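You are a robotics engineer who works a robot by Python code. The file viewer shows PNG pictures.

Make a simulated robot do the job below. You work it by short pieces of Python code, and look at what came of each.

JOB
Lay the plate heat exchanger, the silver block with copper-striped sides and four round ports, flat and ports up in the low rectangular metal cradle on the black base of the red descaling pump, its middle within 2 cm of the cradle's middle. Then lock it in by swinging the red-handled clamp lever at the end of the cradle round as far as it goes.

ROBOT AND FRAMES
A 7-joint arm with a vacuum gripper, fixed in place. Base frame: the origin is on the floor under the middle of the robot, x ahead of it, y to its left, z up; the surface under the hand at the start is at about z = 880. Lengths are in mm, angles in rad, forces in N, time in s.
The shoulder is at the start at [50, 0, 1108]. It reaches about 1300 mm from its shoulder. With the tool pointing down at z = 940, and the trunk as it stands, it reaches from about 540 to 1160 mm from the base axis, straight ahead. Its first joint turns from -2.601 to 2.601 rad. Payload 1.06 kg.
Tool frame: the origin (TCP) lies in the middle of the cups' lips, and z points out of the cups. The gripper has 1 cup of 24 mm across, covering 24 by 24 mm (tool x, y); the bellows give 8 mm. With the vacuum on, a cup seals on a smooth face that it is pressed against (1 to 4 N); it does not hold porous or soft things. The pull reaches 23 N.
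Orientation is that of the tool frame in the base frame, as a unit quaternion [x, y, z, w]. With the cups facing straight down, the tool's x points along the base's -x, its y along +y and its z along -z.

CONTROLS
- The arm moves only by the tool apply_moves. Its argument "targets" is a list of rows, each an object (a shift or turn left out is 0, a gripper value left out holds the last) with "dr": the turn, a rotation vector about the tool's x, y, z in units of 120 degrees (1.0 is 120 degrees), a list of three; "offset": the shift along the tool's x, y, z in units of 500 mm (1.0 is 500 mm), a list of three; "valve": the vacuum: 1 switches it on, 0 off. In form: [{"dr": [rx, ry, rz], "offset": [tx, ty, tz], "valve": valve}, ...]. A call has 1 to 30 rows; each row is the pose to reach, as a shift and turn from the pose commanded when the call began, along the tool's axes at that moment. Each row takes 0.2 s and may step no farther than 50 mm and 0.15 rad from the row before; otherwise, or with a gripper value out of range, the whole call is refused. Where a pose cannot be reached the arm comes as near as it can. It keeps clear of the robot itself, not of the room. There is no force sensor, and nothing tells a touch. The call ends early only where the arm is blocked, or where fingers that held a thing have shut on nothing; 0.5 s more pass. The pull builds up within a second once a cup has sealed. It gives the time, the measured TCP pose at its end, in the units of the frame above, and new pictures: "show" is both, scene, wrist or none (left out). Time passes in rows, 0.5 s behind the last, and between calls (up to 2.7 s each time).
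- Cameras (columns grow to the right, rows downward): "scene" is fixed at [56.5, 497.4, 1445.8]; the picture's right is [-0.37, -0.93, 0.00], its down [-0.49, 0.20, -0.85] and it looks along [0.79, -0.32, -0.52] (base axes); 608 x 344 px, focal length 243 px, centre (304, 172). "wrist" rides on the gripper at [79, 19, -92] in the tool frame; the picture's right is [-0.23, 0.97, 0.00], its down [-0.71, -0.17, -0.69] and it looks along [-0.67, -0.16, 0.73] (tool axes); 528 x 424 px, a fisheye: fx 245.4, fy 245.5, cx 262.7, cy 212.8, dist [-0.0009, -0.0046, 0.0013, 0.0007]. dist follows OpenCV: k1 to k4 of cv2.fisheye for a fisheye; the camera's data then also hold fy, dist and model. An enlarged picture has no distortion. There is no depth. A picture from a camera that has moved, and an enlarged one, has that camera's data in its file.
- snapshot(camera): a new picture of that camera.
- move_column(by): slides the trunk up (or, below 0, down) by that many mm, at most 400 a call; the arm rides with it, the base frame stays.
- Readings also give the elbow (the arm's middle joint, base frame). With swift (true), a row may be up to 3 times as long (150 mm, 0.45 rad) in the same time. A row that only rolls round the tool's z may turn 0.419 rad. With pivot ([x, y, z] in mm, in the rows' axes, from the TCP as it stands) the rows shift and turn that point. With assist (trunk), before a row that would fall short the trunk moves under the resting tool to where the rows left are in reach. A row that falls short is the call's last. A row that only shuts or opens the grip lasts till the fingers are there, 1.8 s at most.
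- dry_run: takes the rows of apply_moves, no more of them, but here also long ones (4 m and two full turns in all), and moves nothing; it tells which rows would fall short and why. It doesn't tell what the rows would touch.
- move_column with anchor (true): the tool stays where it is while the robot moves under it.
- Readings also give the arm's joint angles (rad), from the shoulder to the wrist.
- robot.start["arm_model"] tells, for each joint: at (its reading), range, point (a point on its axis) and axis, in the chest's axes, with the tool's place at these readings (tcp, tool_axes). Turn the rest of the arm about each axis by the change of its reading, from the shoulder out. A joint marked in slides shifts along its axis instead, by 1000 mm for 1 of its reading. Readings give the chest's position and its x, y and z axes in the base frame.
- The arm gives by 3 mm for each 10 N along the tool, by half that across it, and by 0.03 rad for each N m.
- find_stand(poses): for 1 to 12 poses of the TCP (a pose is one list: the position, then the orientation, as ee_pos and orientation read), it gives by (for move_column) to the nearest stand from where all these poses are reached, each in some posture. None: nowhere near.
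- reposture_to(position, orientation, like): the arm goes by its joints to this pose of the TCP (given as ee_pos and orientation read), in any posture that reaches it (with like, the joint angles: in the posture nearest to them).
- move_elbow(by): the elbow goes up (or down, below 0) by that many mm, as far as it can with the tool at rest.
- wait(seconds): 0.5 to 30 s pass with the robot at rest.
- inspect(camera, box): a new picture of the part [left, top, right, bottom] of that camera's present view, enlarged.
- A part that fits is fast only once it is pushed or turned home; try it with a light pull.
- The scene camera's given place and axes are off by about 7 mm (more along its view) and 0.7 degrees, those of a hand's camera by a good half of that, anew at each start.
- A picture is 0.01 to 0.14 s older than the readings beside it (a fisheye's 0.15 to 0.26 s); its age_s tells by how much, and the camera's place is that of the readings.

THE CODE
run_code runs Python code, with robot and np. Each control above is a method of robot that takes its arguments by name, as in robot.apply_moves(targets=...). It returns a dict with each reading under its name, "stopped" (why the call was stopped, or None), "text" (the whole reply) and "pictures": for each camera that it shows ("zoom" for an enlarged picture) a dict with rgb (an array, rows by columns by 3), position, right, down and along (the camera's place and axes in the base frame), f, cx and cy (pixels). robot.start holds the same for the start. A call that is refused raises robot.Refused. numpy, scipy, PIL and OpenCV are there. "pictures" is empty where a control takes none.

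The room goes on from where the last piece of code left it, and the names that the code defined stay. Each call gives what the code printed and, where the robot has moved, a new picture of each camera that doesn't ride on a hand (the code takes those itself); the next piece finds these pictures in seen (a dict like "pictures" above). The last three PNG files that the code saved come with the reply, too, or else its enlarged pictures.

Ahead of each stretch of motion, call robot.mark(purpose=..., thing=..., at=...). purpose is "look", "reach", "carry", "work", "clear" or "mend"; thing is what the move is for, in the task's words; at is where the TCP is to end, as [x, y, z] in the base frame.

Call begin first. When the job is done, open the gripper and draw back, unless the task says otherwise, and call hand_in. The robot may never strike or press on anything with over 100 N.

Request:
begin()

```text
The code runs in /workdir/runs/start0.
time: 0.0
ee_pos: [877.5, -335.1, 1205.2]
orientation: [0.001, 1.0, 0.0, 0.0]
joint angles: [0.386, 1.885, 0.216, 0.243, 0.0, -1.885, -0.386]
elbow: [789.5, -299.8, 1368.2]
trunk travel left (down, up): [-603.0, 107.0]
chest position: [0.6, -0.6, 1108.0]
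chest axes: [[1.0, 0.0004, 0.0], [-0.0004, 1.0, 0.0], [0.0, 0.0, 1.0]]
at 0 s; pictures: scene
```

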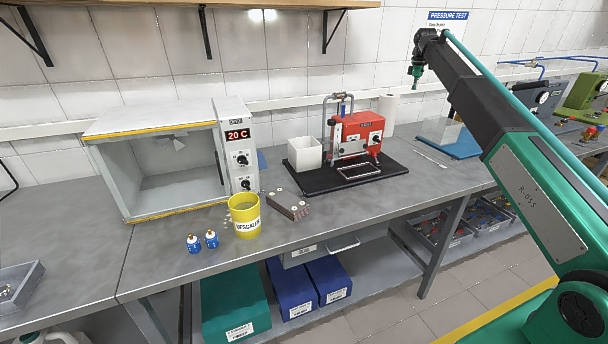

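```python
import pprint
from PIL import Image
s=robot.start
print({k:v for k,v in s.items() if k not in('pictures','text')})
print(s['pictures'].keys())
for k,v in s['pictures'].items(): print(k,{a:b for a,b in v.items() if a!='rgb'})
z1=robot.inspect(camera='scene',box=[255,175,325,230])['pictures']['zoom']
z2=robot.inspect(camera='scene',box=[315,125,405,195])['pictures']['zoom']
w0=robot.snapshot(camera='wrist')['pictures']['wrist']
for n,p in (('z1',z1),('z2',z2),('w0',w0)):
    Image.fromarray(p['rgb']).save(n+'.png'); print(n,p['rgb'].shape,{a:b for a,b in p.items() if a!='rgb'})
```

```text
{'stopped': None, 'time': 0.0, 'ee_pos': [877.5, -335.1, 1205.2], 'orientation': [0.001, 1.0, 0.0, 0.0], 'joint angles': [0.386, 1.885, 0.216, 0.243, 0.0, -1.885, -0.386], 'elbow': [789.5, -299.8, 1368.2], 'trunk travel left (down, up)': [-603.0, 107.0], 'chest position': [0.6, -0.6, 1108.0], 'chest axes': [[1.0, 0.0004, 0.0], [-0.0004, 1.0, 0.0], [0.0, 0.0, 1.0]], 'arm_model': {'at': [0.38624, 1.88583, 0.21555, 0.2433, 0.0, -1.88583, -0.38659], 'range': [[-2.56563, 2.56563], [0.66323, 2.40855], [0.0, 0.31416], [0.0, 0.31416], [-2.86234, 2.86234], [-2.00713, 2.00713], [-3.00197, 3.00197]], 'point': [[50.0, 0.0, -129.9], [50.0, 0.0, 0.1], [557.0, -206.1, 178.4], [788.9, -300.4, 260.0], [788.9, -300.4, 260.0], [877.0, -336.2, 290.9], [877.0, -336.2, 225.9]], 'axis': [[0.0, 0.0, -1.0], [-0.3766, -0.9264, 0.0], [0.8808, -0.3581, 0.3098], [0.8808, -0.3581, 0.3098], [0.8808, -0.3581, 0.3098], [-0.3766, -0.9264, 0.0], [0.0, 0.0, -1.0]], 'slides': [False, False, True, True, False, False, False], 'tcp': [877.0, -336.2, 97.9], 'tool_axes': [[-1.0, -0.0004, 0.0], [-0.0004, 1.0, 0.0], [0.0, 0.0, -1.0]]}}
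dict_keys(['scene', 'wrist'])
scene {'position': array([  56.5,  497.4, 1445.8]), 'right': array([-0.3732, -0.9277,  0.    ]), 'down': array([-0.4856,  0.1953, -0.8521]), 'along': array([ 0.7905, -0.318 , -0.5234]), 'f': 243.4, 'cx': 304.0, 'cy': 172.0, 'age_s': 0.05}
wrist {'position': array([ 796.6, -316.6, 1296.9]), 'right': array([ 0.2342,  0.9722, -0.001 ]), 'down': array([ 0.7082, -0.1699,  0.6852]), 'along': array([ 0.666 , -0.1612, -0.7283]), 'f': 245.4, 'cx': 262.7, 'cy': 212.8, 'fy': 245.5, 'dist': array([-0.0009, -0.0046,  0.0013,  0.0007]), 'model': 'fisheye', 'age_s': 0.201}
z1 (344, 608, 3) {'position': array([  56.5,  497.4, 1445.8]), 'right': array([-0.3732, -0.9277,  0.    ]), 'down': array([-0.4856,  0.1953, -0.8521]), 'along': array([ 0.7905, -0.318 , -0.5234]), 'f': 1522.5, 'cx': 391.6, 'cy': -18.8, 'age_s': 0.05}
z2 (344, 608, 3) {'position': array([  56.5,  497.4, 1445.8]), 'right': array([-0.3732, -0.9277,  0.    ]), 'down': array([-0.4856,  0.1953, -0.8521]), 'along': array([ 0.7905, -0.318 , -0.5234]), 'f': 1196.3, 'cx': 28.8, 'cy': 231.0, 'age_s': 0.05}
w0 (424, 528, 3) {'position': array([ 796.6, -316.6, 1296.9]), 'right': array([ 0.2342,  0.9722, -0.001 ]), 'down': array([ 0.7082, -0.1699,  0.6852]), 'along': array([ 0.666 , -0.1612, -0.7283]), 'f': 245.4, 'cx': 262.7, 'cy': 212.8, 'fy': 245.5, 'dist': array([-0.0009, -0.0046,  0.0013,  0.0007]), 'model': 'fisheye', 'age_s': 0.201}
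at 0 s; pictures: z1.png, z2.png, w0.png
```

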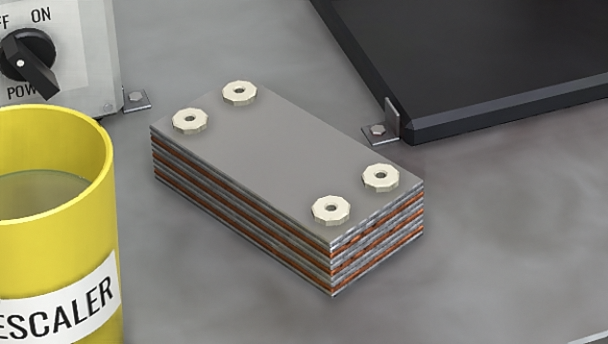

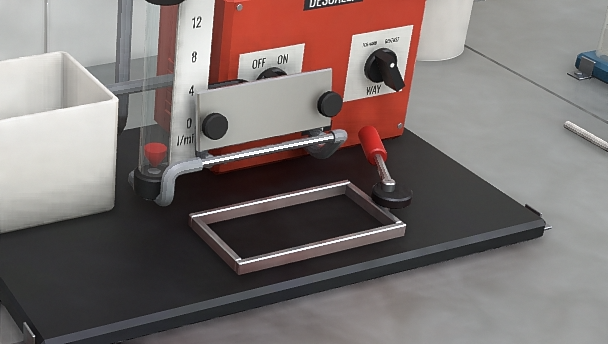

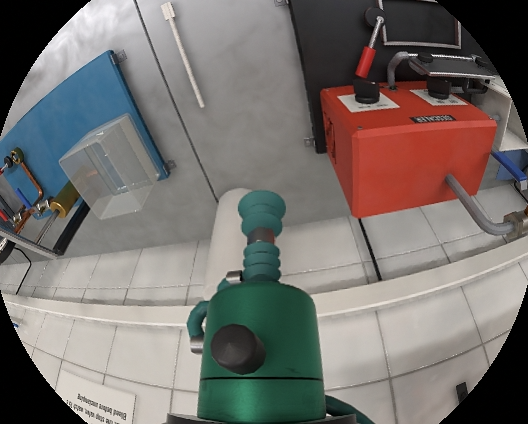

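```python
def info(p): return {a:b for a,b in p.items() if a!='rgb'}
def zoom(cam,box,n):
    p=robot.inspect(camera=cam,box=box)['pictures']['zoom']
    Image.fromarray(p['rgb']).save(n+'.png'); print(n,p['rgb'].shape,info(p)); return p
z3=zoom('wrist',[345,0,485,100],'z3')
z4=zoom('scene',[355,145,395,180],'z4')
z5=zoom('scene',[330,150,390,186],'z5')
```

```text
z3 (528, 528, 3) {'position': array([ 796.6, -316.6, 1296.9]), 'right': array([ 0.2342,  0.9722, -0.001 ]), 'down': array([ 0.7082, -0.1699,  0.6852]), 'along': array([ 0.666 , -0.1612, -0.7283]), 'f': 298.8, 'cx': -113.0, 'cy': 640.6, 'age_s': 0.201}
z4 (344, 608, 3) {'position': array([  56.5,  497.4, 1445.8]), 'right': array([-0.3732, -0.9277,  0.    ]), 'down': array([-0.4856,  0.1953, -0.8521]), 'along': array([ 0.7905, -0.318 , -0.5234]), 'f': 2392.6, 'cx': -393.8, 'cy': 265.4, 'age_s': 0.05}
z5 (344, 608, 3) {'position': array([  56.5,  497.4, 1445.8]), 'right': array([-0.3732, -0.9277,  0.    ]), 'down': array([-0.4856,  0.1953, -0.8521]), 'along': array([ 0.7905, -0.318 , -0.5234]), 'f': 2326.1, 'cx': -231.1, 'cy': 210.2, 'age_s': 0.05}
at 0 s; pictures: z3.png, z4.png, z5.png
```

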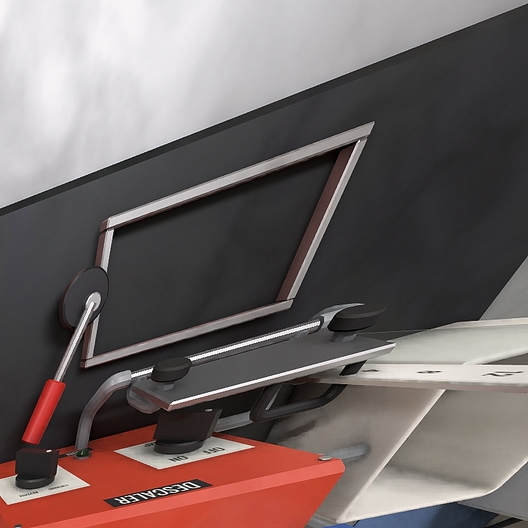

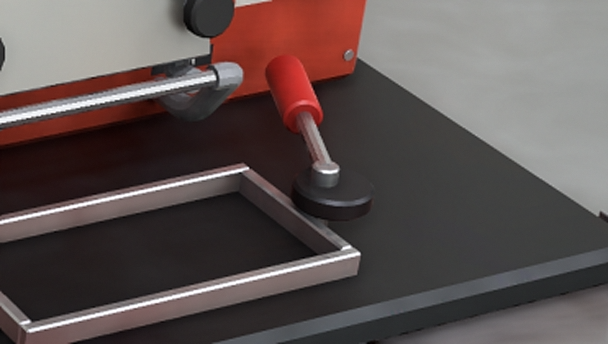

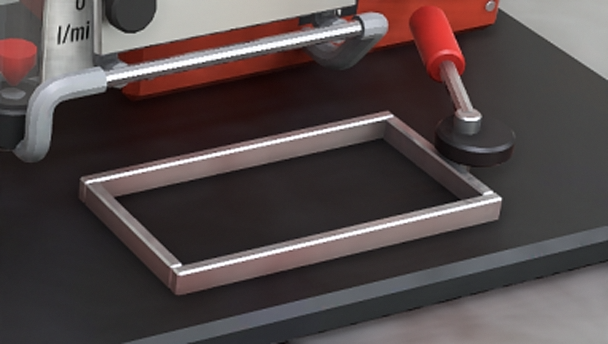

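```python
import cv2
np.set_printoptions(precision=2,suppress=True)
def ray(p,u,v):
    if p.get('model')=='fisheye':
        K=np.array([[p['f'],0,p['cx']],[0,p['fy'],p['cy']],[0,0,1]])
        x,y=cv2.fisheye.undistortPoints(np.array([[[u,v]]],float),K,np.array(p['dist']))[0,0]
    else:
        x,y=(u-p['cx'])/p['f'],(v-p['cy'])/p['f']
    d=x*p['right']+y*p['down']+p['along']
    return np.array(p['position']),d/np.linalg.norm(d)
def onz(p,u,v,z):
    o,d=ray(p,u,v); return o+d*(z-o[2])/d[2]
def tri(*obs):
    A=np.zeros((3,3));b=np.zeros(3);R=[]
    for p,u,v in obs:
        o,d=ray(p,u,v);M=np.eye(3)-np.outer(d,d);A+=M;b+=M@o;R.append((M,o))
    x=np.linalg.solve(A,b)
    return x,[round(float(np.linalg.norm(M@(x-o))),1) for M,o in R]
def proj(p,X):
    d=np.array(X,float)-p['position'];c=np.array([d@p['right'],d@p['down'],d@p['along']])
    if p.get('model')=='fisheye':
        r=np.hypot(c[0],c[1]);t=np.arctan2(r,c[2]);k=p['dist'];td=t*(1+k[0]*t**2+k[1]*t**4+k[2]*t**6+k[3]*t**8)
        return np.array([p['cx']+p['f']*td*c[0]/r,p['cy']+p['fy']*td*c[1]/r])
    return np.array([p['cx']+p['f']*c[0]/c[2],p['cy']+p['f']*c[1]/c[2]])
for n,a,b in [('BL',(80,179),(291,309)),('BR',(389,111),(82,368)),('FR',(501,197),(101,222)),('FL',(174,269),(374,122))]:
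    print(n,tri((z5,*a),(z3,*b)))
print('pivot',tri((z4,325,166),(z3,95,298)))
print('hend',tri((z4,283,68),(z3,31,441)))
print('hstart',tri((z4,303,115),(z3,56,382)))
print('disc',tri((z4,333,185),(z3,86,297)))
for u,v in [(154,178),(332,297),(423,233)]: print(onz(z1,u,v,880))
for z in (915,920,925):
  print(z,[onz(z1,u,v,z) for u,v in [(150,125),(331,245),(424,181),(243,77)]])
```

```text
BL (array([845.64,  30.46, 908.11]), [3.1, 3.1])
BR (array([ 845.29, -136.78,  907.15]), [1.3, 1.3])
FR (array([ 759.75, -138.09,  906.42]), [0.3, 0.3])
FL (array([759.59,  30.07, 909.13]), [0.5, 0.5])
pivot (array([ 799.75, -144.44,  927.66]), [1.3, 1.3])
hend (array([ 890.52, -186.54,  926.22]), [2.0, 2.0])
hstart (array([ 847.44, -167.3 ,  925.49]), [1.7, 1.7])
disc (array([ 797.17, -148.01,  918.78]), [1.8, 1.8])
[758.43 365.24 880.  ]
[625.73 302.5  880.  ]
[654.81 237.78 880.  ]
915 [array([763.08, 363.5 , 915.  ]), array([626.99, 301.83, 915.  ]), array([657.17, 236.59, 915.  ]), array([789.08, 299.47, 915.  ])]
920 [array([756.42, 364.76, 920.  ]), array([621.61, 303.68, 920.  ]), array([651.51, 239.05, 920.  ]), array([782.18, 301.33, 920.  ])]
925 [array([749.76, 366.02, 925.  ]), array([616.24, 305.52, 925.  ]), array([645.85, 241.51, 925.  ]), array([775.28, 303.2 , 925.  ])]
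at 0 s; pictures: none, as the robot has not moved
```

```python
z6=zoom('scene',[385,20,465,100],'z6')
z7=zoom('scene',[310,85,400,175],'z7')
z8=zoom('wrist',[335,35,425,125],'z8')
```

```text
z6 (344, 608, 3) {'position': array([  56.5,  497.4, 1445.8]), 'right': array([-0.37, -0.93,  0.  ]), 'down': array([-0.49,  0.2 , -0.85]), 'along': array([ 0.79, -0.32, -0.52]), 'f': 1046.7, 'cx': -216.3, 'cy': 653.6, 'age_s': 0.05}
z7 (344, 608, 3) {'position': array([  56.5,  497.4, 1445.8]), 'right': array([-0.37, -0.93,  0.  ]), 'down': array([-0.49,  0.2 , -0.85]), 'along': array([ 0.79, -0.32, -0.52]), 'f': 930.4, 'cx': 109.1, 'cy': 332.5, 'age_s': 0.05}
z8 (528, 528, 3) {'position': array([ 796.6, -316.6, 1296.9]), 'right': array([ 0.23,  0.97, -0.  ]), 'down': array([ 0.71, -0.17,  0.69]), 'along': array([ 0.67, -0.16, -0.73]), 'f': 728.2, 'cx': -221.2, 'cy': 808.8, 'age_s': 0.201}
at 0 s; pictures: z6.png, z7.png, z8.png
```

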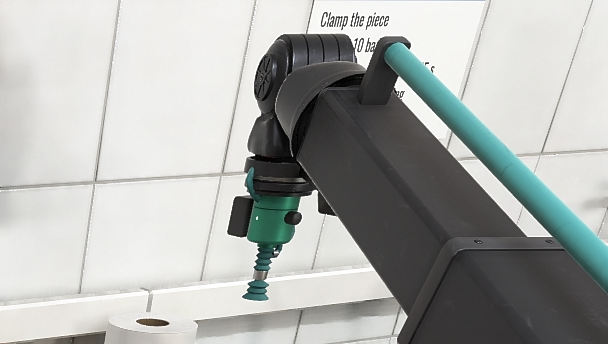

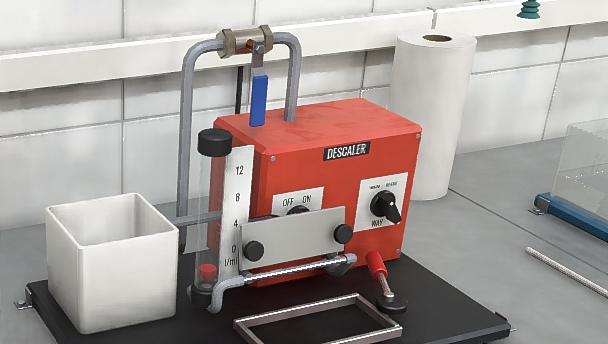

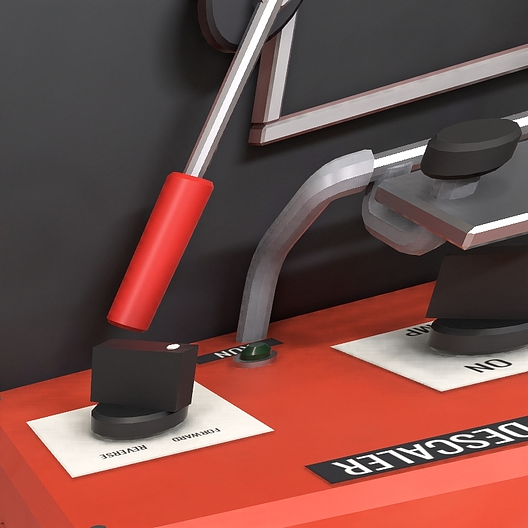

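```python
print('plate TR',tri((z2,331,68),(z3,166,409)))
print('plate TL',tri((z2,196,93),(z3,395,345)))
print('knobR',tri((z2,330,104),(z3,171,364)))
print('way dot',tri((z2,393,64),(z8,173,346)))
print('elbow',tri((z2,341,134),(z8,345,167)))
print('cup',proj(z6,[877.5,-335.5,1205.5]), [proj(z6,[877.5,-335.5,1205.5+h]) for h in (20,40,60,100,130,193)])
sc=s['pictures']['scene']
print('jug bottom',onz(sc,248,232,880),[onz(sc,243.5,201,z) for z in (980,990,1000)])
from scipy.spatial.transform import Rotation as Rot, Slerp
R0=np.diag([-1.,1,-1])
def Ryaw(deg): return Rot.from_euler('z',deg,degrees=True).as_matrix()@R0
cmd={'p':np.array([877.5,-335.6,1205.5]),'R':Ryaw(0)}
def rows_for(poses,valve=None):
    rows=[]
    for i,(p,R) in enumerate(poses):
        r={'offset':list(map(float,cmd['R'].T@(np.array(p)-cmd['p'])/500)),'dr':list(map(float,Rot.from_matrix(cmd['R'].T@R).as_rotvec()/np.radians(120)))}
        v=valve[i] if isinstance(valve,(list,tuple)) else valve
        if v is not None: r['valve']=v
        rows.append(r)
    return rows
def line(p1,R1,n,p0=None,Ra=None,ease=True):
    p0=cmd['p'] if p0 is None else np.array(p0,float); Ra=cmd['R'] if Ra is None else Ra
    sl=Slerp([0,1],Rot.from_matrix([Ra,R1]));out=[]
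    for i in range(1,n+1):
        t=i/n
        if ease: t=0.5*t+0.5*(t*t*(3-2*t))
        out.append((p0+(np.array(p1,float)-p0)*t,sl(min(t,1)).as_matrix()))
    return out
def rep(r):
    R=Rot.from_quat(r['orientation']).as_matrix()
    print('t',r['time'],'stopped',r['stopped'],'ee',r['ee_pos'],'cmd',cmd['p'],'rot err deg',np.degrees(Rot.from_matrix(R@cmd['R'].T).as_rotvec()),'q',r['joint angles'],'chest',r['chest position'])
log=[]
def go(poses,valve=None,show='wrist'):
    r=robot.apply_moves(targets=rows_for(poses,valve),show=show)
    cmd['p']=np.array(poses[-1][0],float);cmd['R']=poses[-1][1]
    log.append((r,dict(cmd)));rep(r);return r
print(robot.dry_run(targets=rows_for([([790,-50,1110],Ryaw(0)),([706,301,1000],Ryaw(-20)),([706,301,915],Ryaw(-20)),([802,-54,990],Ryaw(45)),([802,-54,930],Ryaw(45)),([850,-150,910],Ryaw(0)),([730,-150,910],Ryaw(0))]))['text'])
```

```text
plate TR (array([ 871.14, -119.56, 1012.06]), [1.6, 1.6])
plate TL (array([ 869.1 ,   17.44, 1012.22]), [1.3, 1.3])
knobR (array([ 849.04, -108.35,  987.6 ]), [0.5, 0.5])
way dot (array([ 882.77, -196.83,  998.62]), [1.9, 1.9])
elbow (array([ 852.73, -126.47,  953.66]), [2.0, 2.0])
cup [253.15 294.59] [array([257.93, 273.61]), array([262.8 , 252.19]), array([267.77, 230.33]), array([278.04, 185.22]), array([286.03, 150.12]), array([303.68,  72.56])]
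jug bottom [640.2  453.88 880.  ] [array([671.73, 449.59, 980.  ]), array([658.53, 450.62, 990.  ]), array([ 645.32,  451.64, 1000.  ])]
every row is in reach
at 0 s; pictures: scene
```

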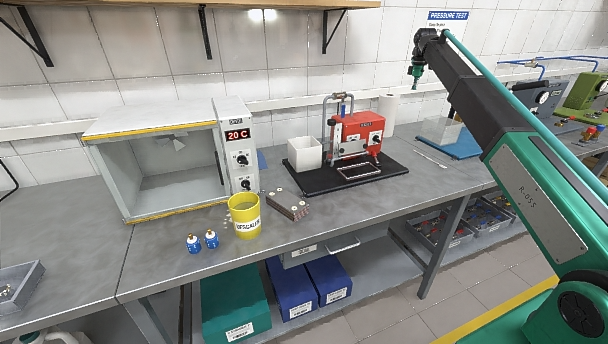

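```python
np.set_printoptions(precision=3,suppress=True)
robot.mark(purpose='reach',thing='plate heat exchanger',at=[706,301,917])
r=go(line([780,-60,1095],Ryaw(-10),9))
w1=r['pictures']['wrist'];Image.fromarray(w1['rgb']).save('w1.png');print(info(w1))
P=np.array([proj(w1,X) for X in [(846,31,908),(846,-138,908),(759,-138,908),(759,31,908)]]);print(P)
a1=zoom('wrist',[int(P[:,0].min()-12),max(0,int(P[:,1].min()-12)),int(P[:,0].max()+12),int(P[:,1].max()+12)],'a1')
P=np.array([proj(w1,X) for X in [(775,-120,920),(775,-175,920),(900,-200,926),(900,-120,926)]]);print(P)
a2=zoom('wrist',[int(P[:,0].min()-4),max(0,int(P[:,1].min()-4)),int(P[:,0].max()+4),int(P[:,1].max()+4)],'a2')
```

```text
t 2.2 stopped None ee [779.5, -59.7, 1094.7] cmd [ 780.  -60. 1095.] rot err deg [0.238 0.094 0.358] q [0.084, 1.812, 0.124, 0.15, 0.003, -1.813, 0.087] chest [0.5, -0.6, 1108.0]
{'position': array([ 703.4,  -28.5, 1186.6]), 'right': array([0.396, 0.918, 0.003]), 'down': array([ 0.669, -0.291,  0.684]), 'along': array([ 0.629, -0.269, -0.729]), 'f': 245.4, 'cx': 262.7, 'cy': 212.8, 'fy': 245.5, 'dist': array([-0.001, -0.005,  0.001,  0.001]), 'model': 'fisheye', 'age_s': 0.219}
[[351.425 122.129]
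 [229.078 165.459]
 [195.96  110.692]
 [332.145  56.137]]
a1 (528, 528, 3) {'position': array([ 703.4,  -28.5, 1186.6]), 'right': array([0.396, 0.918, 0.003]), 'down': array([ 0.669, -0.291,  0.684]), 'along': array([ 0.629, -0.269, -0.729]), 'f': 564.9, 'cx': 229.8, 'cy': 556.0, 'age_s': 0.219}
[[213.465 118.874]
 [175.505 137.964]
 [208.702 214.903]
 [257.609 198.194]]
a2 (528, 528, 3) {'position': array([ 703.4,  -28.5, 1186.6]), 'right': array([0.396, 0.918, 0.003]), 'down': array([ 0.669, -0.291,  0.684]), 'along': array([ 0.629, -0.269, -0.729]), 'f': 1120.2, 'cx': 501.1, 'cy': 502.9, 'age_s': 0.219}
at 2 s; pictures: scene, w1.png, a1.png, a2.png
```

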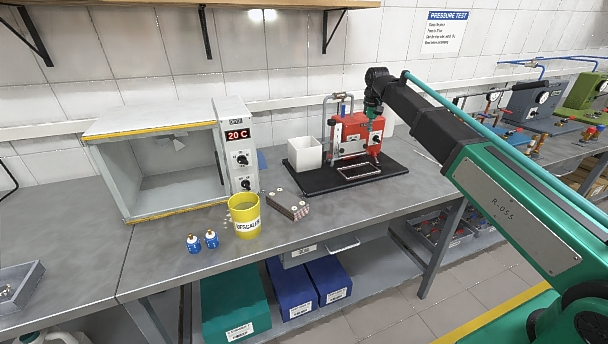

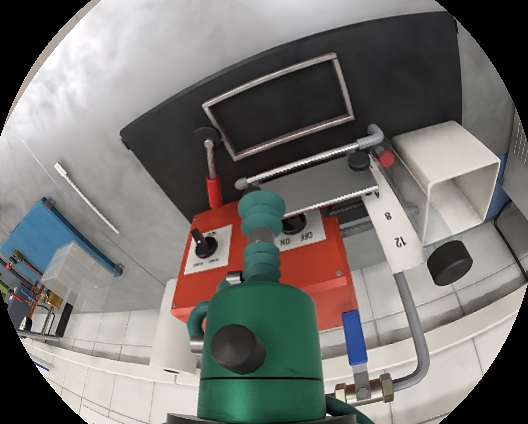

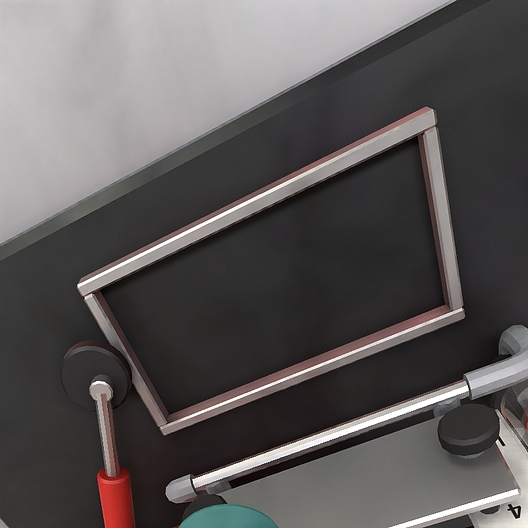

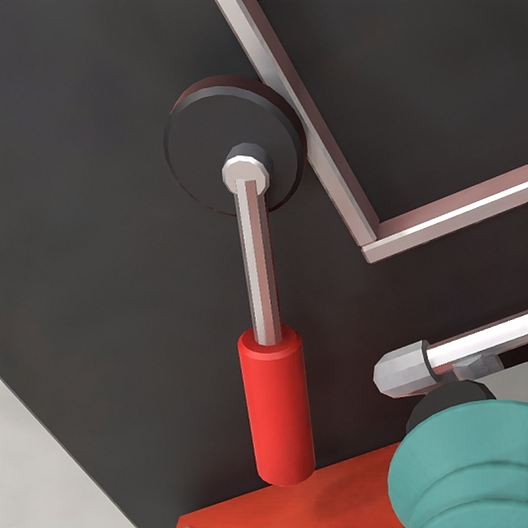

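```python
a3=zoom('wrist',[190,85,270,170],'a3')
a4=zoom('wrist',[295,45,375,130],'a4')
a5=zoom('wrist',[205,180,320,295],'a5')
```

```text
a3 (528, 528, 3) {'position': array([ 703.4,  -28.5, 1186.6]), 'right': array([0.396, 0.918, 0.003]), 'down': array([ 0.669, -0.291,  0.684]), 'along': array([ 0.629, -0.269, -0.729]), 'f': 1263.9, 'cx': 456.7, 'cy': 750.6, 'age_s': 0.219}
a4 (528, 528, 3) {'position': array([ 703.4,  -28.5, 1186.6]), 'right': array([0.396, 0.918, 0.003]), 'down': array([ 0.669, -0.291,  0.684]), 'along': array([ 0.629, -0.269, -0.729]), 'f': 968.6, 'cx': -94.0, 'cy': 869.7, 'age_s': 0.219}
a5 (528, 528, 3) {'position': array([ 703.4,  -28.5, 1186.6]), 'right': array([0.396, 0.918, 0.003]), 'down': array([ 0.669, -0.291,  0.684]), 'along': array([ 0.629, -0.269, -0.729]), 'f': 1062.7, 'cx': 264.9, 'cy': 147.9, 'age_s': 0.219}
at 2 s; pictures: a3.png, a4.png, a5.png
```

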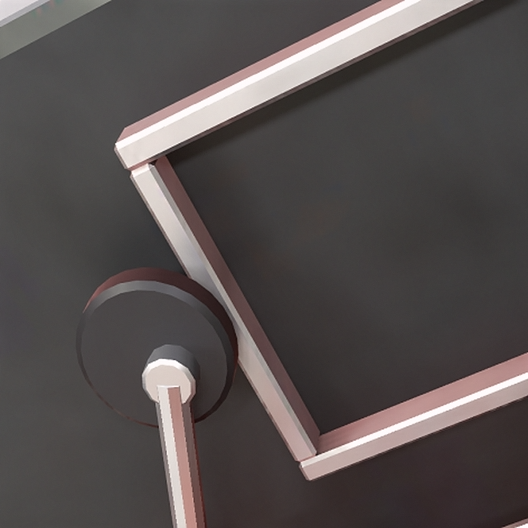

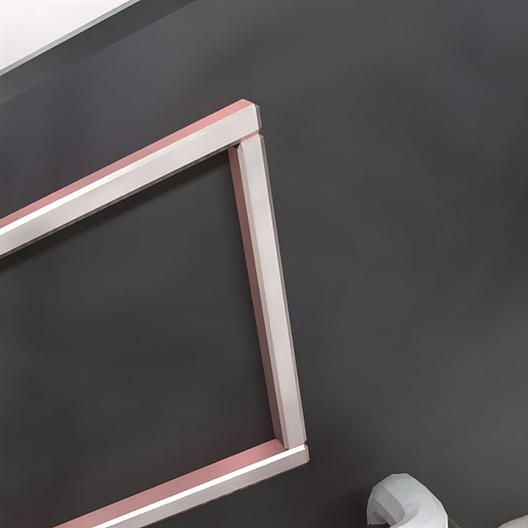

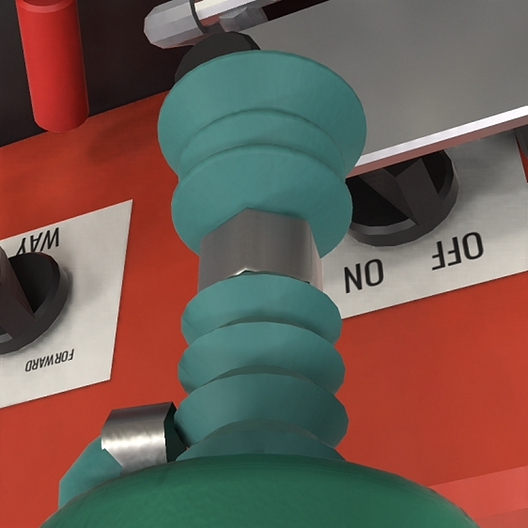

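```python
r=go(line([706,301,985],Ryaw(-12),10))
w2=r['pictures']['wrist'];Image.fromarray(w2['rgb']).save('w2.png');print(info(w2))
ex=np.array([[760,364,917],[625,302.5,917],[655,237.5,917],[786,300,917]])
P=np.array([proj(w2,X) for X in ex]);print(P)
b1=zoom('wrist',[int(P[:,0].min()-15),max(0,int(P[:,1].min()-15)),int(P[:,0].max()+15),int(P[:,1].max()+15)],'b1')
b2=zoom('scene',[245,160,335,228],'b2')
```

```text
t 4.6 stopped None ee [707.3, 302.4, 984.7] cmd [706. 301. 985.] rot err deg [-0.138 -0.216  0.18 ] q [-0.429, 1.667, 0.112, 0.134, -0.002, -1.663, 0.637] chest [0.6, -0.4, 1108.0]
{'position': array([ 632.5,  336.7, 1075.2]), 'right': array([0.431, 0.902, 0.002]), 'down': array([ 0.655, -0.313,  0.688]), 'along': array([ 0.621, -0.295, -0.726]), 'f': 245.4, 'cx': 262.7, 'cy': 212.8, 'fy': 245.5, 'dist': array([-0.001, -0.005,  0.001,  0.001]), 'model': 'fisheye', 'age_s': 0.214}
[[360.649 170.903]
 [205.805  42.012]
 [152.369 125.955]
 [298.782 216.298]]
b1 (528, 528, 3) {'position': array([ 632.5,  336.7, 1075.2]), 'right': array([0.431, 0.902, 0.002]), 'down': array([ 0.655, -0.313,  0.688]), 'along': array([ 0.621, -0.295, -0.726]), 'f': 386.6, 'cx': 282.4, 'cy': 456.7, 'age_s': 0.214}
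b2 (344, 608, 3) {'position': array([  56.5,  497.4, 1445.8]), 'right': array([-0.373, -0.928,  0.   ]), 'down': array([-0.486,  0.195, -0.852]), 'along': array([ 0.79 , -0.318, -0.523]), 'f': 1231.5, 'cx': 374.8, 'cy': 60.7, 'age_s': 0.063}
at 5 s; pictures: scene, w2.png, b1.png, b2.png
```

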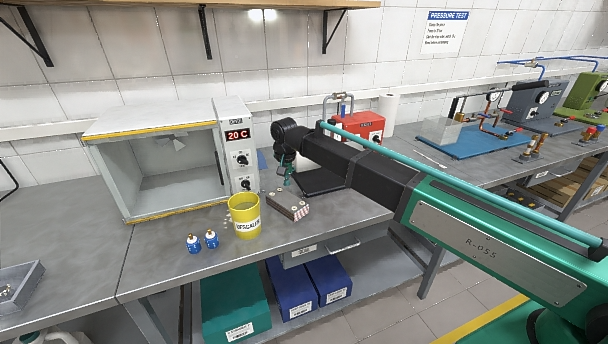

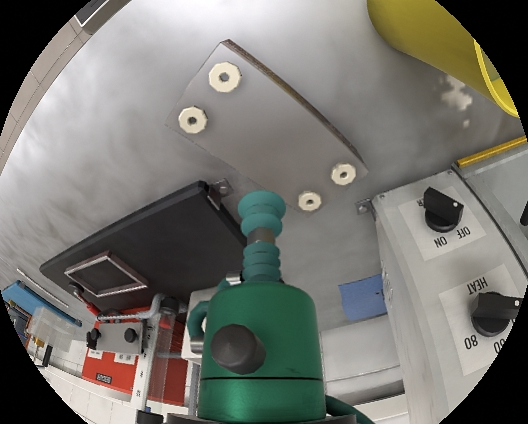

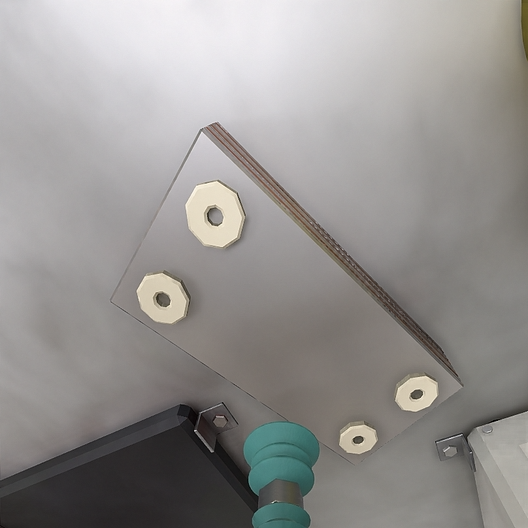

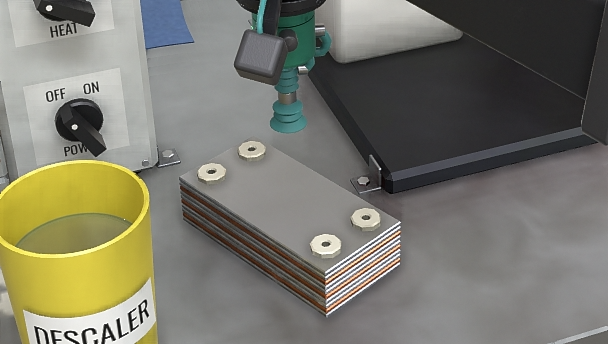

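```python
from scipy.optimize import least_squares
def Rz2(a): return Rot.from_euler('z',a,degrees=True).as_matrix()
def corr(p,dp,dr,dp2=np.zeros(3),dr2=np.zeros(3)):
    C=np.array([p['right'],p['down'],p['along']]).T
    q=dict(p);C2=Rot.from_rotvec(np.radians(dr2)).as_matrix()@C@Rot.from_rotvec(np.radians(dr)).as_matrix()
    q['position']=p['position']+C@dp+dp2;q['right'],q['down'],q['along']=C2.T;return q
SG={'A':(-1,1),'B':(-1,-1),'C':(1,-1),'D':(1,1),'FL':(-1,1),'FR':(-1,-1),'BR':(1,-1),'BL':(1,1)}
obs=[]
def add(p,view,d,sig=1.5):
    for k,v in d.items(): obs.append((p,view,k,np.array(v,float),sig))
add(b1,2,{'e.A':(201,129),'e.B':(110,301),'e.D':(464,386),'b.A':(217,122)},1.5)
add(b1,2,{'p.A':(214,215.5),'p.B':(162,299),'p.C':(358,439),'p.D':(417,394),'bolt1':(219.5,421),'bolt2':(449.5,451.5)},0.8)
add(z1,'s',{'e.A':(331,245),'e.B':(424,181),'e.D':(150,125),'b.A':(332,297),'b.B':(423,233),'b.D':(154,178)},1.5)
add(z1,'s',{'p.A':(331,208),'p.B':(380,175),'p.C':(239.5,90),'p.D':(189.5,118),'bolt1':(377.5,129),'bolt2':(135.5,96)},0.8)
add(z5,'s',{'c.BL':(79,178),'c.BR':(389,111),'c.FR':(502,197),'c.FL':(175,271)},2.5)
add(z3,0,{'c.BL':(291,309),'c.BR':(82,368),'c.FR':(101,222),'c.FL':(374,122),'piv':(95,298)},1.5)
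add(a3,1,{'c.FR':(114,147),'c.BR':(308,481),'piv':(168.5,381)},2)
add(a4,1,{'c.FL':(257,103),'c.BL':(309,461)},2)
add(z4,'s',{'piv':(325,166)},2.5)
add(z2,'s',{'way':(393,64)},1);add(z8,0,{'way':(173,346)},2)
add(z6,'s',{'tcp0':(255.5,297)},1);add(b2,'s',{'tcp2':(288.5,125)},1)
add(a5,1,{'tcp1':(262.5,129)},2)
EE={0:np.array(s['ee_pos']),1:np.array(log[0][0]['ee_pos']),2:np.array(log[1][0]['ee_pos'])}
WP={0:w0,1:w1,2:w2}
init={'sp':np.zeros(3),'sr':np.zeros(3),'wp':np.zeros(3),'wr':np.zeros(3),
 'ex':np.array([706,305,24.4,146,72,917,880,4.]),'cr':np.array([802,-54,0,86,168,908.]),
 'piv':np.array([800,-144,927.]),'way':np.array([882,-197,998.]),'bolt1':np.array([760,210,885.]),'bolt2':np.array([850,355,885.])}
for i in EE: init['np%d'%i]=np.zeros(3);init['nr%d'%i]=np.zeros(3)
def unpack(x):
    d={};i=0
    for k,v in init.items(): d[k]=x[i:i+len(v)];i+=len(v)
    return d
def pt(d,k):
    if k.startswith('tcp'):
        i=int(k[3:]);return EE[i]+d['np%d'%i]+np.cross(np.radians(d['nr%d'%i]),EE[i]-WP[i]['position'])
    if '.' not in k: return d[k]
    t,c=k.split('.');sx,sy=SG[c]
    if t=='c':
        e=d['cr'];return np.array([e[0],e[1],e[5]])+Rz2(e[2])@[sx*e[3]/2,sy*e[4]/2,0]
    e=d['ex']
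    if t=='p': return np.array([e[0],e[1],e[5]+e[7]])+Rz2(e[2])@[sx*d['po'][0],sy*d['po'][1],0]
    return np.array([e[0],e[1],e[5] if t=='e' else e[6]])+Rz2(e[2])@[sx*e[3]/2,sy*e[4]/2,0]
init['po']=np.array([55.,19])
def cam(d,p,view):
    return corr(p,d['sp'],d['sr']) if view=='s' else corr(p,d['wp'],d['wr'],d.get('np%s'%view,np.zeros(3)),d.get('nr%s'%view,np.zeros(3)))
def res(x):
    d=unpack(x);o=[]
    for p,view,k,uv,sig in obs: o+=list((proj(cam(d,p,view),pt(d,k))-uv)/sig)
    o+=list(d['sp']/[4,4,7])+list(d['sr']/0.5)+list(d['wp']/[2.5,2.5,3])+list(d['wr']/0.3)
    for i in EE: o+=list(d['np%d'%i]/0.5)+list(d['nr%d'%i]/0.15)
    o.append((d['ex'][6]-880)/3)
    return np.array(o)
def solve(verbose=True):
    global D
    sol=least_squares(res,np.concatenate(list(init.values())));D=unpack(sol.x)
    sd=unpack(np.sqrt(np.diag(np.linalg.inv(sol.jac.T@sol.jac))))
    for k in D: print(k,D[k],'+-',sd[k])
    print('cost',2*sol.cost,len(sol.fun)-len(sol.x))
    if verbose:
        for p,view,k,uv,sig in obs:
            e=proj(cam(D,p,view),pt(D,k))-uv
            if np.abs(e).max()>1.3*sig: print(view,k,e)
solve()
```

```text
sp [ -3.822  -4.275 -11.669] +- [2.801 2.755 2.983]
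sr [-0.249 -0.217  0.211] +- [0.172 0.176 0.11 ]
wp [ 1.612 -0.682 -5.773] +- [0.475 0.512 1.692]
wr [-0.256 -0.249 -0.219] +- [0.198 0.179 0.162]
ex [708.613 309.874  24.659 149.101  71.574 917.974 879.978   4.431] +- [1.421 0.833 0.203 0.943 0.605 1.545 1.629 0.537]
cr [800.194 -47.188   0.077  88.034 168.288 907.249] +- [1.419 1.093 0.22  0.489 0.654 1.3  ]
piv [ 798.218 -139.688  928.713] +- [1.401 1.122 1.393]
way [ 881.476 -191.961  998.567] +- [1.284 1.082 1.333]
bolt1 [751.635 235.337 882.939] +- [2.215 1.284 2.278]
bolt2 [844.416 365.119 880.905] +- [3.469 1.103 2.843]
np0 [-0.176  0.387 -0.042] +- [0.483 0.487 0.487]
nr0 [ 0.257  0.125 -0.064] +- [0.119 0.128 0.126]
np1 [ 0.35  -0.472  0.174] +- [0.473 0.467 0.48 ]
nr1 [-0.199 -0.144 -0.044] +- [0.12  0.124 0.13 ]
np2 [-0.182  0.024 -0.22 ] +- [0.493 0.488 0.482]
nr2 [-0.192  0.044  0.092] +- [0.137 0.137 0.135]
po [58.19  19.134] +- [0.367 0.173]
cost 129.22760043586112 57
s e.B [-2.096 -0.421]
s c.FL [1.298 6.203]
0 c.BL [-1.96  -0.804]
0 c.FR [ 4.404 -1.357]
1 c.FR [-1.533  2.964]
s tcp2 [ 5.212 -5.128]
1 tcp1 [ 3.655 -4.223]
at 5 s; pictures: none, as the robot has not moved
```

```python
b3=zoom('scene',[270,168,305,192],'b3')
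b4=zoom('wrist',[205,180,320,295],'b4')
b5=zoom('scene',[262,183,316,225],'b5')
print(proj(cam(D,b3,'s'),pt(D,'tcp2')),proj(b3,EE[2]),proj(b4,EE[2]))
rr=robot.snapshot(camera='wrist');print(rr['text'])
```

```text
b3 (344, 608, 3) {'position': array([  56.5,  497.4, 1445.8]), 'right': array([-0.373, -0.928,  0.   ]), 'down': array([-0.486,  0.195, -0.852]), 'along': array([ 0.79 , -0.318, -0.523]), 'f': 3489.2, 'cx': 540.5, 'cy': 57.3, 'age_s': 0.063}
b4 (528, 528, 3) {'position': array([ 632.5,  336.7, 1075.2]), 'right': array([0.431, 0.902, 0.002]), 'down': array([ 0.655, -0.313,  0.688]), 'along': array([ 0.621, -0.295, -0.726]), 'f': 1062.7, 'cx': 264.9, 'cy': 147.9, 'age_s': 0.214}
b5 (344, 608, 3) {'position': array([  56.5,  497.4, 1445.8]), 'right': array([-0.373, -0.928,  0.   ]), 'down': array([-0.486,  0.195, -0.852]), 'along': array([ 0.79 , -0.318, -0.523]), 'f': 1993.8, 'cx': 426.9, 'cy': -90.1, 'age_s': 0.063}
[310.755 224.951] [276.073 222.804] [274.61  125.881]
taken
at 5 s; pictures: b3.png, b4.png, b5.png
```

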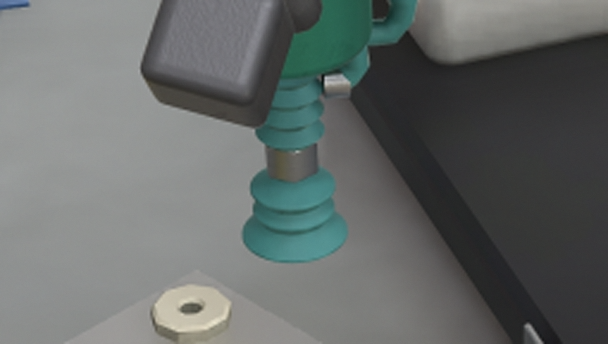

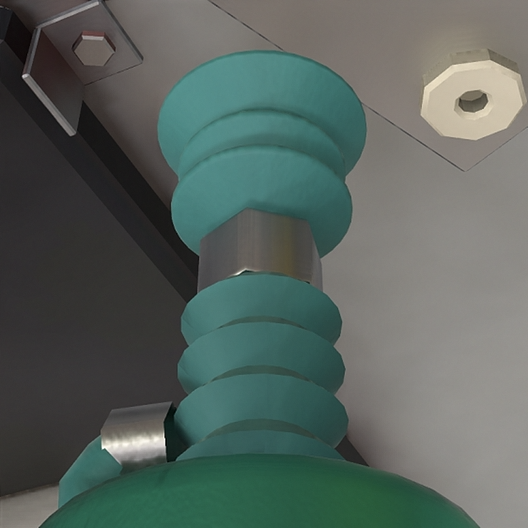

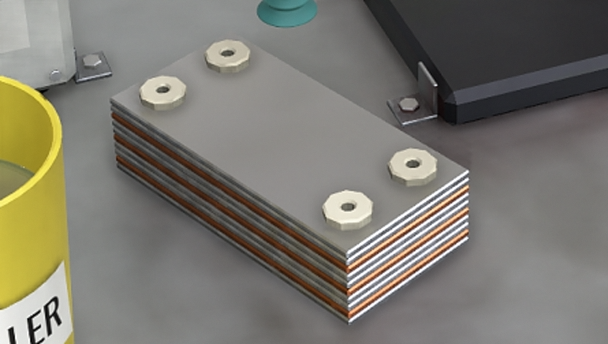

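```python
w2b=rr['pictures']['wrist'];print(info(w2b),{k:v for k,v in rr.items() if k!='pictures'})
def portc(p,u,v,r=20):
    g=p['rgb'][v-r:v+r,u-r:u+r].astype(float);m=(g[...,0]>200)&(g[...,0]-g[...,2]>12);yy,xx=np.nonzero(m);return xx.mean()+u-r,yy.mean()+v-r
for p in (w2,w2b): print([np.round(portc(p,*q),2) for q in [(224,76),(192,120),(343,174)]])
r=robot.wait(seconds=0.5);rep(r)
w2c=robot.snapshot(camera='wrist')['pictures']['wrist'];print(info(w2c))
print([np.round(portc(w2c,*q),2) for q in [(224,76),(192,120),(343,174)]])
```

```text
{'position': array([ 632.5,  336.7, 1075.2]), 'right': array([0.431, 0.902, 0.002]), 'down': array([ 0.655, -0.313,  0.688]), 'along': array([ 0.621, -0.295, -0.726]), 'f': 245.4, 'cx': 262.7, 'cy': 212.8, 'fy': 245.5, 'dist': array([-0.001, -0.005,  0.001,  0.001]), 'model': 'fisheye', 'age_s': 0.214} {'stopped': None, 'text': 'taken', 'taken': ''}
[array([223.68,  76.5 ]), array([191.61, 119.33]), array([343.61, 174.55])]
[array([223.69,  76.52]), array([191.61, 119.35]), array([343.53, 174.47])]
t 5.1 stopped None ee [707.6, 301.4, 983.6] cmd [706. 301. 985.] rot err deg [-0.024 -0.228  0.294] q [-0.429, 1.667, 0.112, 0.134, 0.0, -1.663, 0.635] chest [0.6, -0.5, 1108.0]
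{'position': array([ 632.4,  335.2, 1076.9]), 'right': array([0.43 , 0.903, 0.003]), 'down': array([ 0.656, -0.315,  0.686]), 'along': array([ 0.621, -0.293, -0.727]), 'f': 245.4, 'cx': 262.7, 'cy': 212.8, 'fy': 245.5, 'dist': array([-0.001, -0.005,  0.001,  0.001]), 'model': 'fisheye', 'age_s': 0.191}
[array([216.93,  81.85]), array([184.97, 125.37]), array([337.57, 178.23])]
at 5 s; pictures: scene
```

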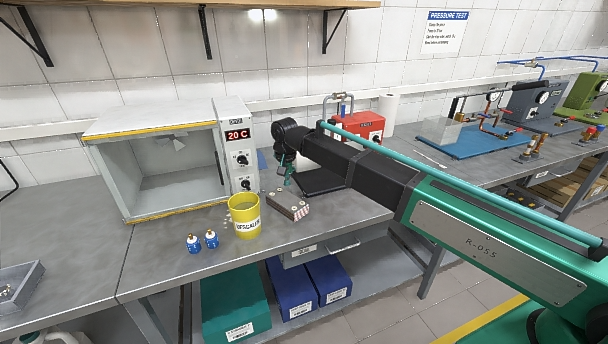

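```python
c1=zoom('wrist',[137,27,375,231],'c1')
c2=zoom('scene',[270,168,305,192],'c2')
c3=zoom('wrist',[50,235,165,345],'c3')
```

```text
c1 (528, 528, 3) {'position': array([ 632.4,  335.2, 1076.9]), 'right': array([0.43 , 0.903, 0.003]), 'down': array([ 0.656, -0.315,  0.686]), 'along': array([ 0.621, -0.293, -0.727]), 'f': 386.6, 'cx': 282.4, 'cy': 456.7, 'age_s': 0.191}
c2 (344, 608, 3) {'position': array([  56.5,  497.4, 1445.8]), 'right': array([-0.373, -0.928,  0.   ]), 'down': array([-0.486,  0.195, -0.852]), 'along': array([ 0.79 , -0.318, -0.523]), 'f': 3489.2, 'cx': 540.5, 'cy': 57.3, 'age_s': 0.106}
c3 (528, 528, 3) {'position': array([ 632.4,  335.2, 1076.9]), 'right': array([0.43 , 0.903, 0.003]), 'down': array([ 0.656, -0.315,  0.686]), 'along': array([ 0.621, -0.293, -0.727]), 'f': 542.0, 'cx': 756.6, 'cy': 2.7, 'age_s': 0.191}
at 5 s; pictures: c1.png, c2.png, c3.png
```

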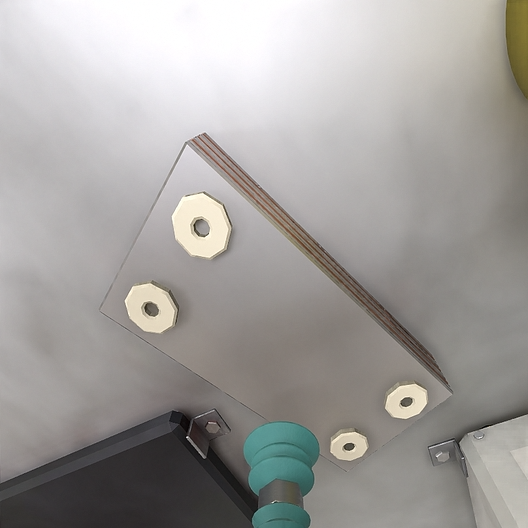

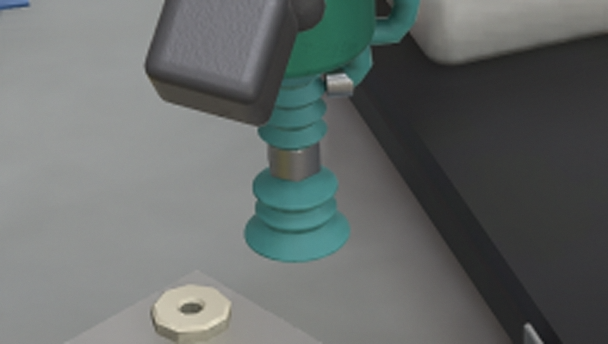

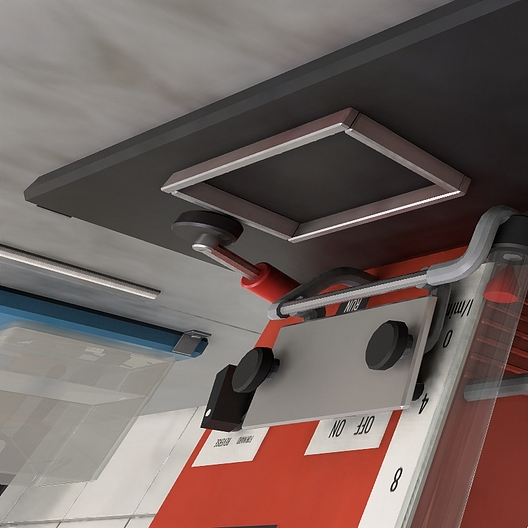

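```python
V={}
def view(i,r,w,c,stale=False):
    V[i]=dict(ee=np.array(r['ee_pos']),R=Rot.from_quat(r['orientation']).as_matrix(),cp=np.array(w['position']),C=np.array([w['right'],w['down'],w['along']]).T,cmd=np.array(c['p']),cR=c['R'],stale=stale)
    init['np%s'%i]=np.zeros(3);init['nr%s'%i]=np.zeros(3)
view(0,s,w0,{'p':[877.5,-335.6,1205.5],'R':Ryaw(0)});view(1,log[0][0],w1,log[0][1],True);view(2,log[1][0],w2,log[1][1],True);view(3,r,w2c,cmd)
for i,v in V.items(): print(v['R'].T@(v['cp']-v['ee']),(v['R'].T@v['C']).T.ravel())
MC=Rot.from_matrix([v['R'].T@v['C'] for v in V.values()]).mean().as_matrix();MP=np.array([79.3,18.8,-91.8])
def tool(d,i):
    v=V[i];return v['ee']+d['np%s'%i],Rot.from_rotvec(np.radians(d['nr%s'%i])).as_matrix()@v['R']
def cam(d,p,view):
    if view=='s': return corr(p,d['sp'],d['sr'])
    t,R=tool(d,view);return camat(d,p,t,R)
def camat(d,p,t,R):
    q=dict(p);q['position']=t+R@(MP+MC@d['wp']);q['right'],q['down'],q['along']=(R@MC@Rot.from_rotvec(np.radians(d['wr'])).as_matrix()).T;return q
_pt=pt
def pt(d,k):
    if k.startswith('tcp'): return tool(d,int(k[3:]))[0]
    return _pt(d,k)
def ang(A,B): return np.degrees(Rot.from_matrix(A@B.T).as_rotvec())
extra=[]
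def res(x):
    d=unpack(x);o=[]
    for p,view,k,uv,sig in obs: o+=list((proj(cam(d,p,view),pt(d,k))-uv)/sig)
    o+=list(d['sp']/[4,4,7])+list(d['sr']/0.5)+list(d['wp']/[2.5,2.5,3])+list(d['wr']/0.3)
    for i,v in V.items():
        t,R=tool(d,i);k=10 if v['stale'] else 1;kr=3 if v['stale'] else 1
        o+=list((t-v['ee'])/0.8/k)+list((t+R@MP-v['cp'])/0.8/k)+list((t-v['cmd'])/1.0/k)+list(ang(R,v['R'])/0.12/kr)+list(ang(R@MC,v['C'])/0.12/kr)
    o.append((d['ex'][6]-880)/3)
    for f in extra: o+=list(f(d))
    return np.array(o)
obs=[o for o in obs if o[2] not in('tcp2',) and not(o[1]=='s' and o[2]=='c.FL')]
add(c1,3,{'e.A':(187,141),'e.B':(99,312),'e.C':(346,472),'e.D':(453,393),'b.A':(204,132)},1.5)
add(c1,3,{'p.A':(201.5,227.5),'p.B':(151,309.5),'p.C':(349,446.5),'p.D':(406,401.5),'bolt1':(212.5,427),'bolt2':(442,457)},0.8)
add(c2,'s',{'tcp3':(297.5,233)},2)
add(c3,3,{'c.FR':(161,190),'c.FL':(342,123),'c.BR':(292,243),'c.BL':(466,195),'piv':(201,247),'way':(208.5,412)},1.5)
add(b4,2,{'e.C':(465,171)},2)
solve()
```

```text
[ 80.937  18.338 -91.7  ] [-0.232  0.973  0.001 -0.709 -0.168 -0.685 -0.666 -0.16   0.728]
[ 80.464  18.364 -91.643] [-0.237  0.972 -0.    -0.707 -0.172 -0.686 -0.667 -0.162  0.727]
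[ 79.861  18.108 -90.864] [-0.237  0.972 -0.002 -0.708 -0.174 -0.685 -0.666 -0.161  0.729]
[ 80.122  17.878 -93.612] [-0.238  0.971 -0.002 -0.709 -0.175 -0.684 -0.664 -0.161  0.73 ]
sp [-2.427 -2.224 -2.092] +- [2.643 2.418 2.614]
sr [-0.014 -0.047  0.042] +- [0.154 0.167 0.096]
wp [ 0.817 -0.956 -2.19 ] +- [0.37  0.416 1.522]
wr [ 0.129 -0.052 -0.114] +- [0.154 0.128 0.098]
ex [710.609 303.617  24.678 148.55   71.416 918.254 880.233   4.177] +- [1.196 0.715 0.134 0.816 0.488 1.281 1.38  0.397]
cr [801.597 -51.405   0.058  86.936 166.611 909.637] +- [1.365 1.149 0.176 0.432 0.638 1.131]
piv [ 800.085 -143.206  929.594] +- [1.364 1.169 1.189]
way [ 882.73  -194.412  999.385] +- [1.244 1.025 1.111]
bolt1 [752.452 230.276 884.167] +- [1.662 1.08  1.834]
bolt2 [844.755 358.697 881.882] +- [2.923 0.872 2.511]
np0 [-0.608 -0.2    0.055] +- [0.487 0.493 0.485]
nr0 [-0.057  0.006  0.103] +- [0.08  0.081 0.079]
np1 [ 2.152 -6.639  3.333] +- [1.041 1.164 1.233]
nr1 [-0.117 -0.047 -0.059] +- [0.235 0.24  0.171]
np2 [ 0.367 -6.675  2.029] +- [0.581 0.611 0.709]
nr2 [-0.025  0.062  0.007] +- [0.207 0.196 0.139]
po [57.899 19.017] +- [0.324 0.143]
np3 [-0.848 -0.332  0.884] +- [0.484 0.487 0.475]
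nr3 [ 0.074  0.022 -0.04 ] +- [0.079 0.08  0.076]
cost 54.75354339760966 127
0 c.FR [ 3.979 -1.789]
0 piv [-1.117  2.244]
3 c.BR [ 2.254 -0.76 ]
3 piv [-0.587  1.95 ]
at 5 s; pictures: none, as the robot has not moved
```

```python
MP=np.array([80.3,18.2,-91.9])
robot.mark(purpose='reach',thing='plate heat exchanger',at=[710,303.5,914.5])
Rg=Ryaw(-12)
ps=[([708,302.3,968],Rg),([710,303.5,945],Rg),([710,303.5,928],Rg),([710,303.5,919],Rg),([710,303.5,914.5],Rg)]
r=go(ps,valve=[0,0,0,1,1],show='none')
r=robot.wait(seconds=0.8);rep(r)
w4=robot.snapshot(camera='wrist')['pictures']['wrist'];Image.fromarray(w4['rgb']).save('w4.png');view(4,r,w4,cmd)
d1=zoom('scene',[262,183,316,225],'d1')
d2=zoom('wrist',[205,180,320,295],'d2')
```

```text
t 6.4 stopped None ee [708.6, 302.3, 917.7] cmd [710.  303.5 914.5] rot err deg [-0.024 -0.228  0.294] q [-0.429, 1.574, 0.112, 0.134, 0.0, -1.571, 0.635] chest [0.1, -0.7, 1108.2]
t 7.2 stopped None ee [709.5, 301.0, 918.7] cmd [710.  303.5 914.5] rot err deg [-0.024 -0.228  0.294] q [-0.429, 1.574, 0.112, 0.133, 0.0, -1.571, 0.635] chest [0.2, -0.7, 1108.0]
d1 (344, 608, 3) {'position': array([  56.5,  497.4, 1445.8]), 'right': array([-0.373, -0.928,  0.   ]), 'down': array([-0.486,  0.195, -0.852]), 'along': array([ 0.79 , -0.318, -0.523]), 'f': 1993.8, 'cx': 426.9, 'cy': -90.1, 'age_s': 0.064}
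d2 (528, 528, 3) {'position': array([ 634.1,  337.5, 1010. ]), 'right': array([0.429, 0.903, 0.003]), 'down': array([ 0.655, -0.314,  0.688]), 'along': array([ 0.622, -0.293, -0.726]), 'f': 1062.7, 'cx': 264.9, 'cy': 147.9, 'age_s': 0.215}
at 7 s; pictures: scene, w4.png, d1.png, d2.png
```

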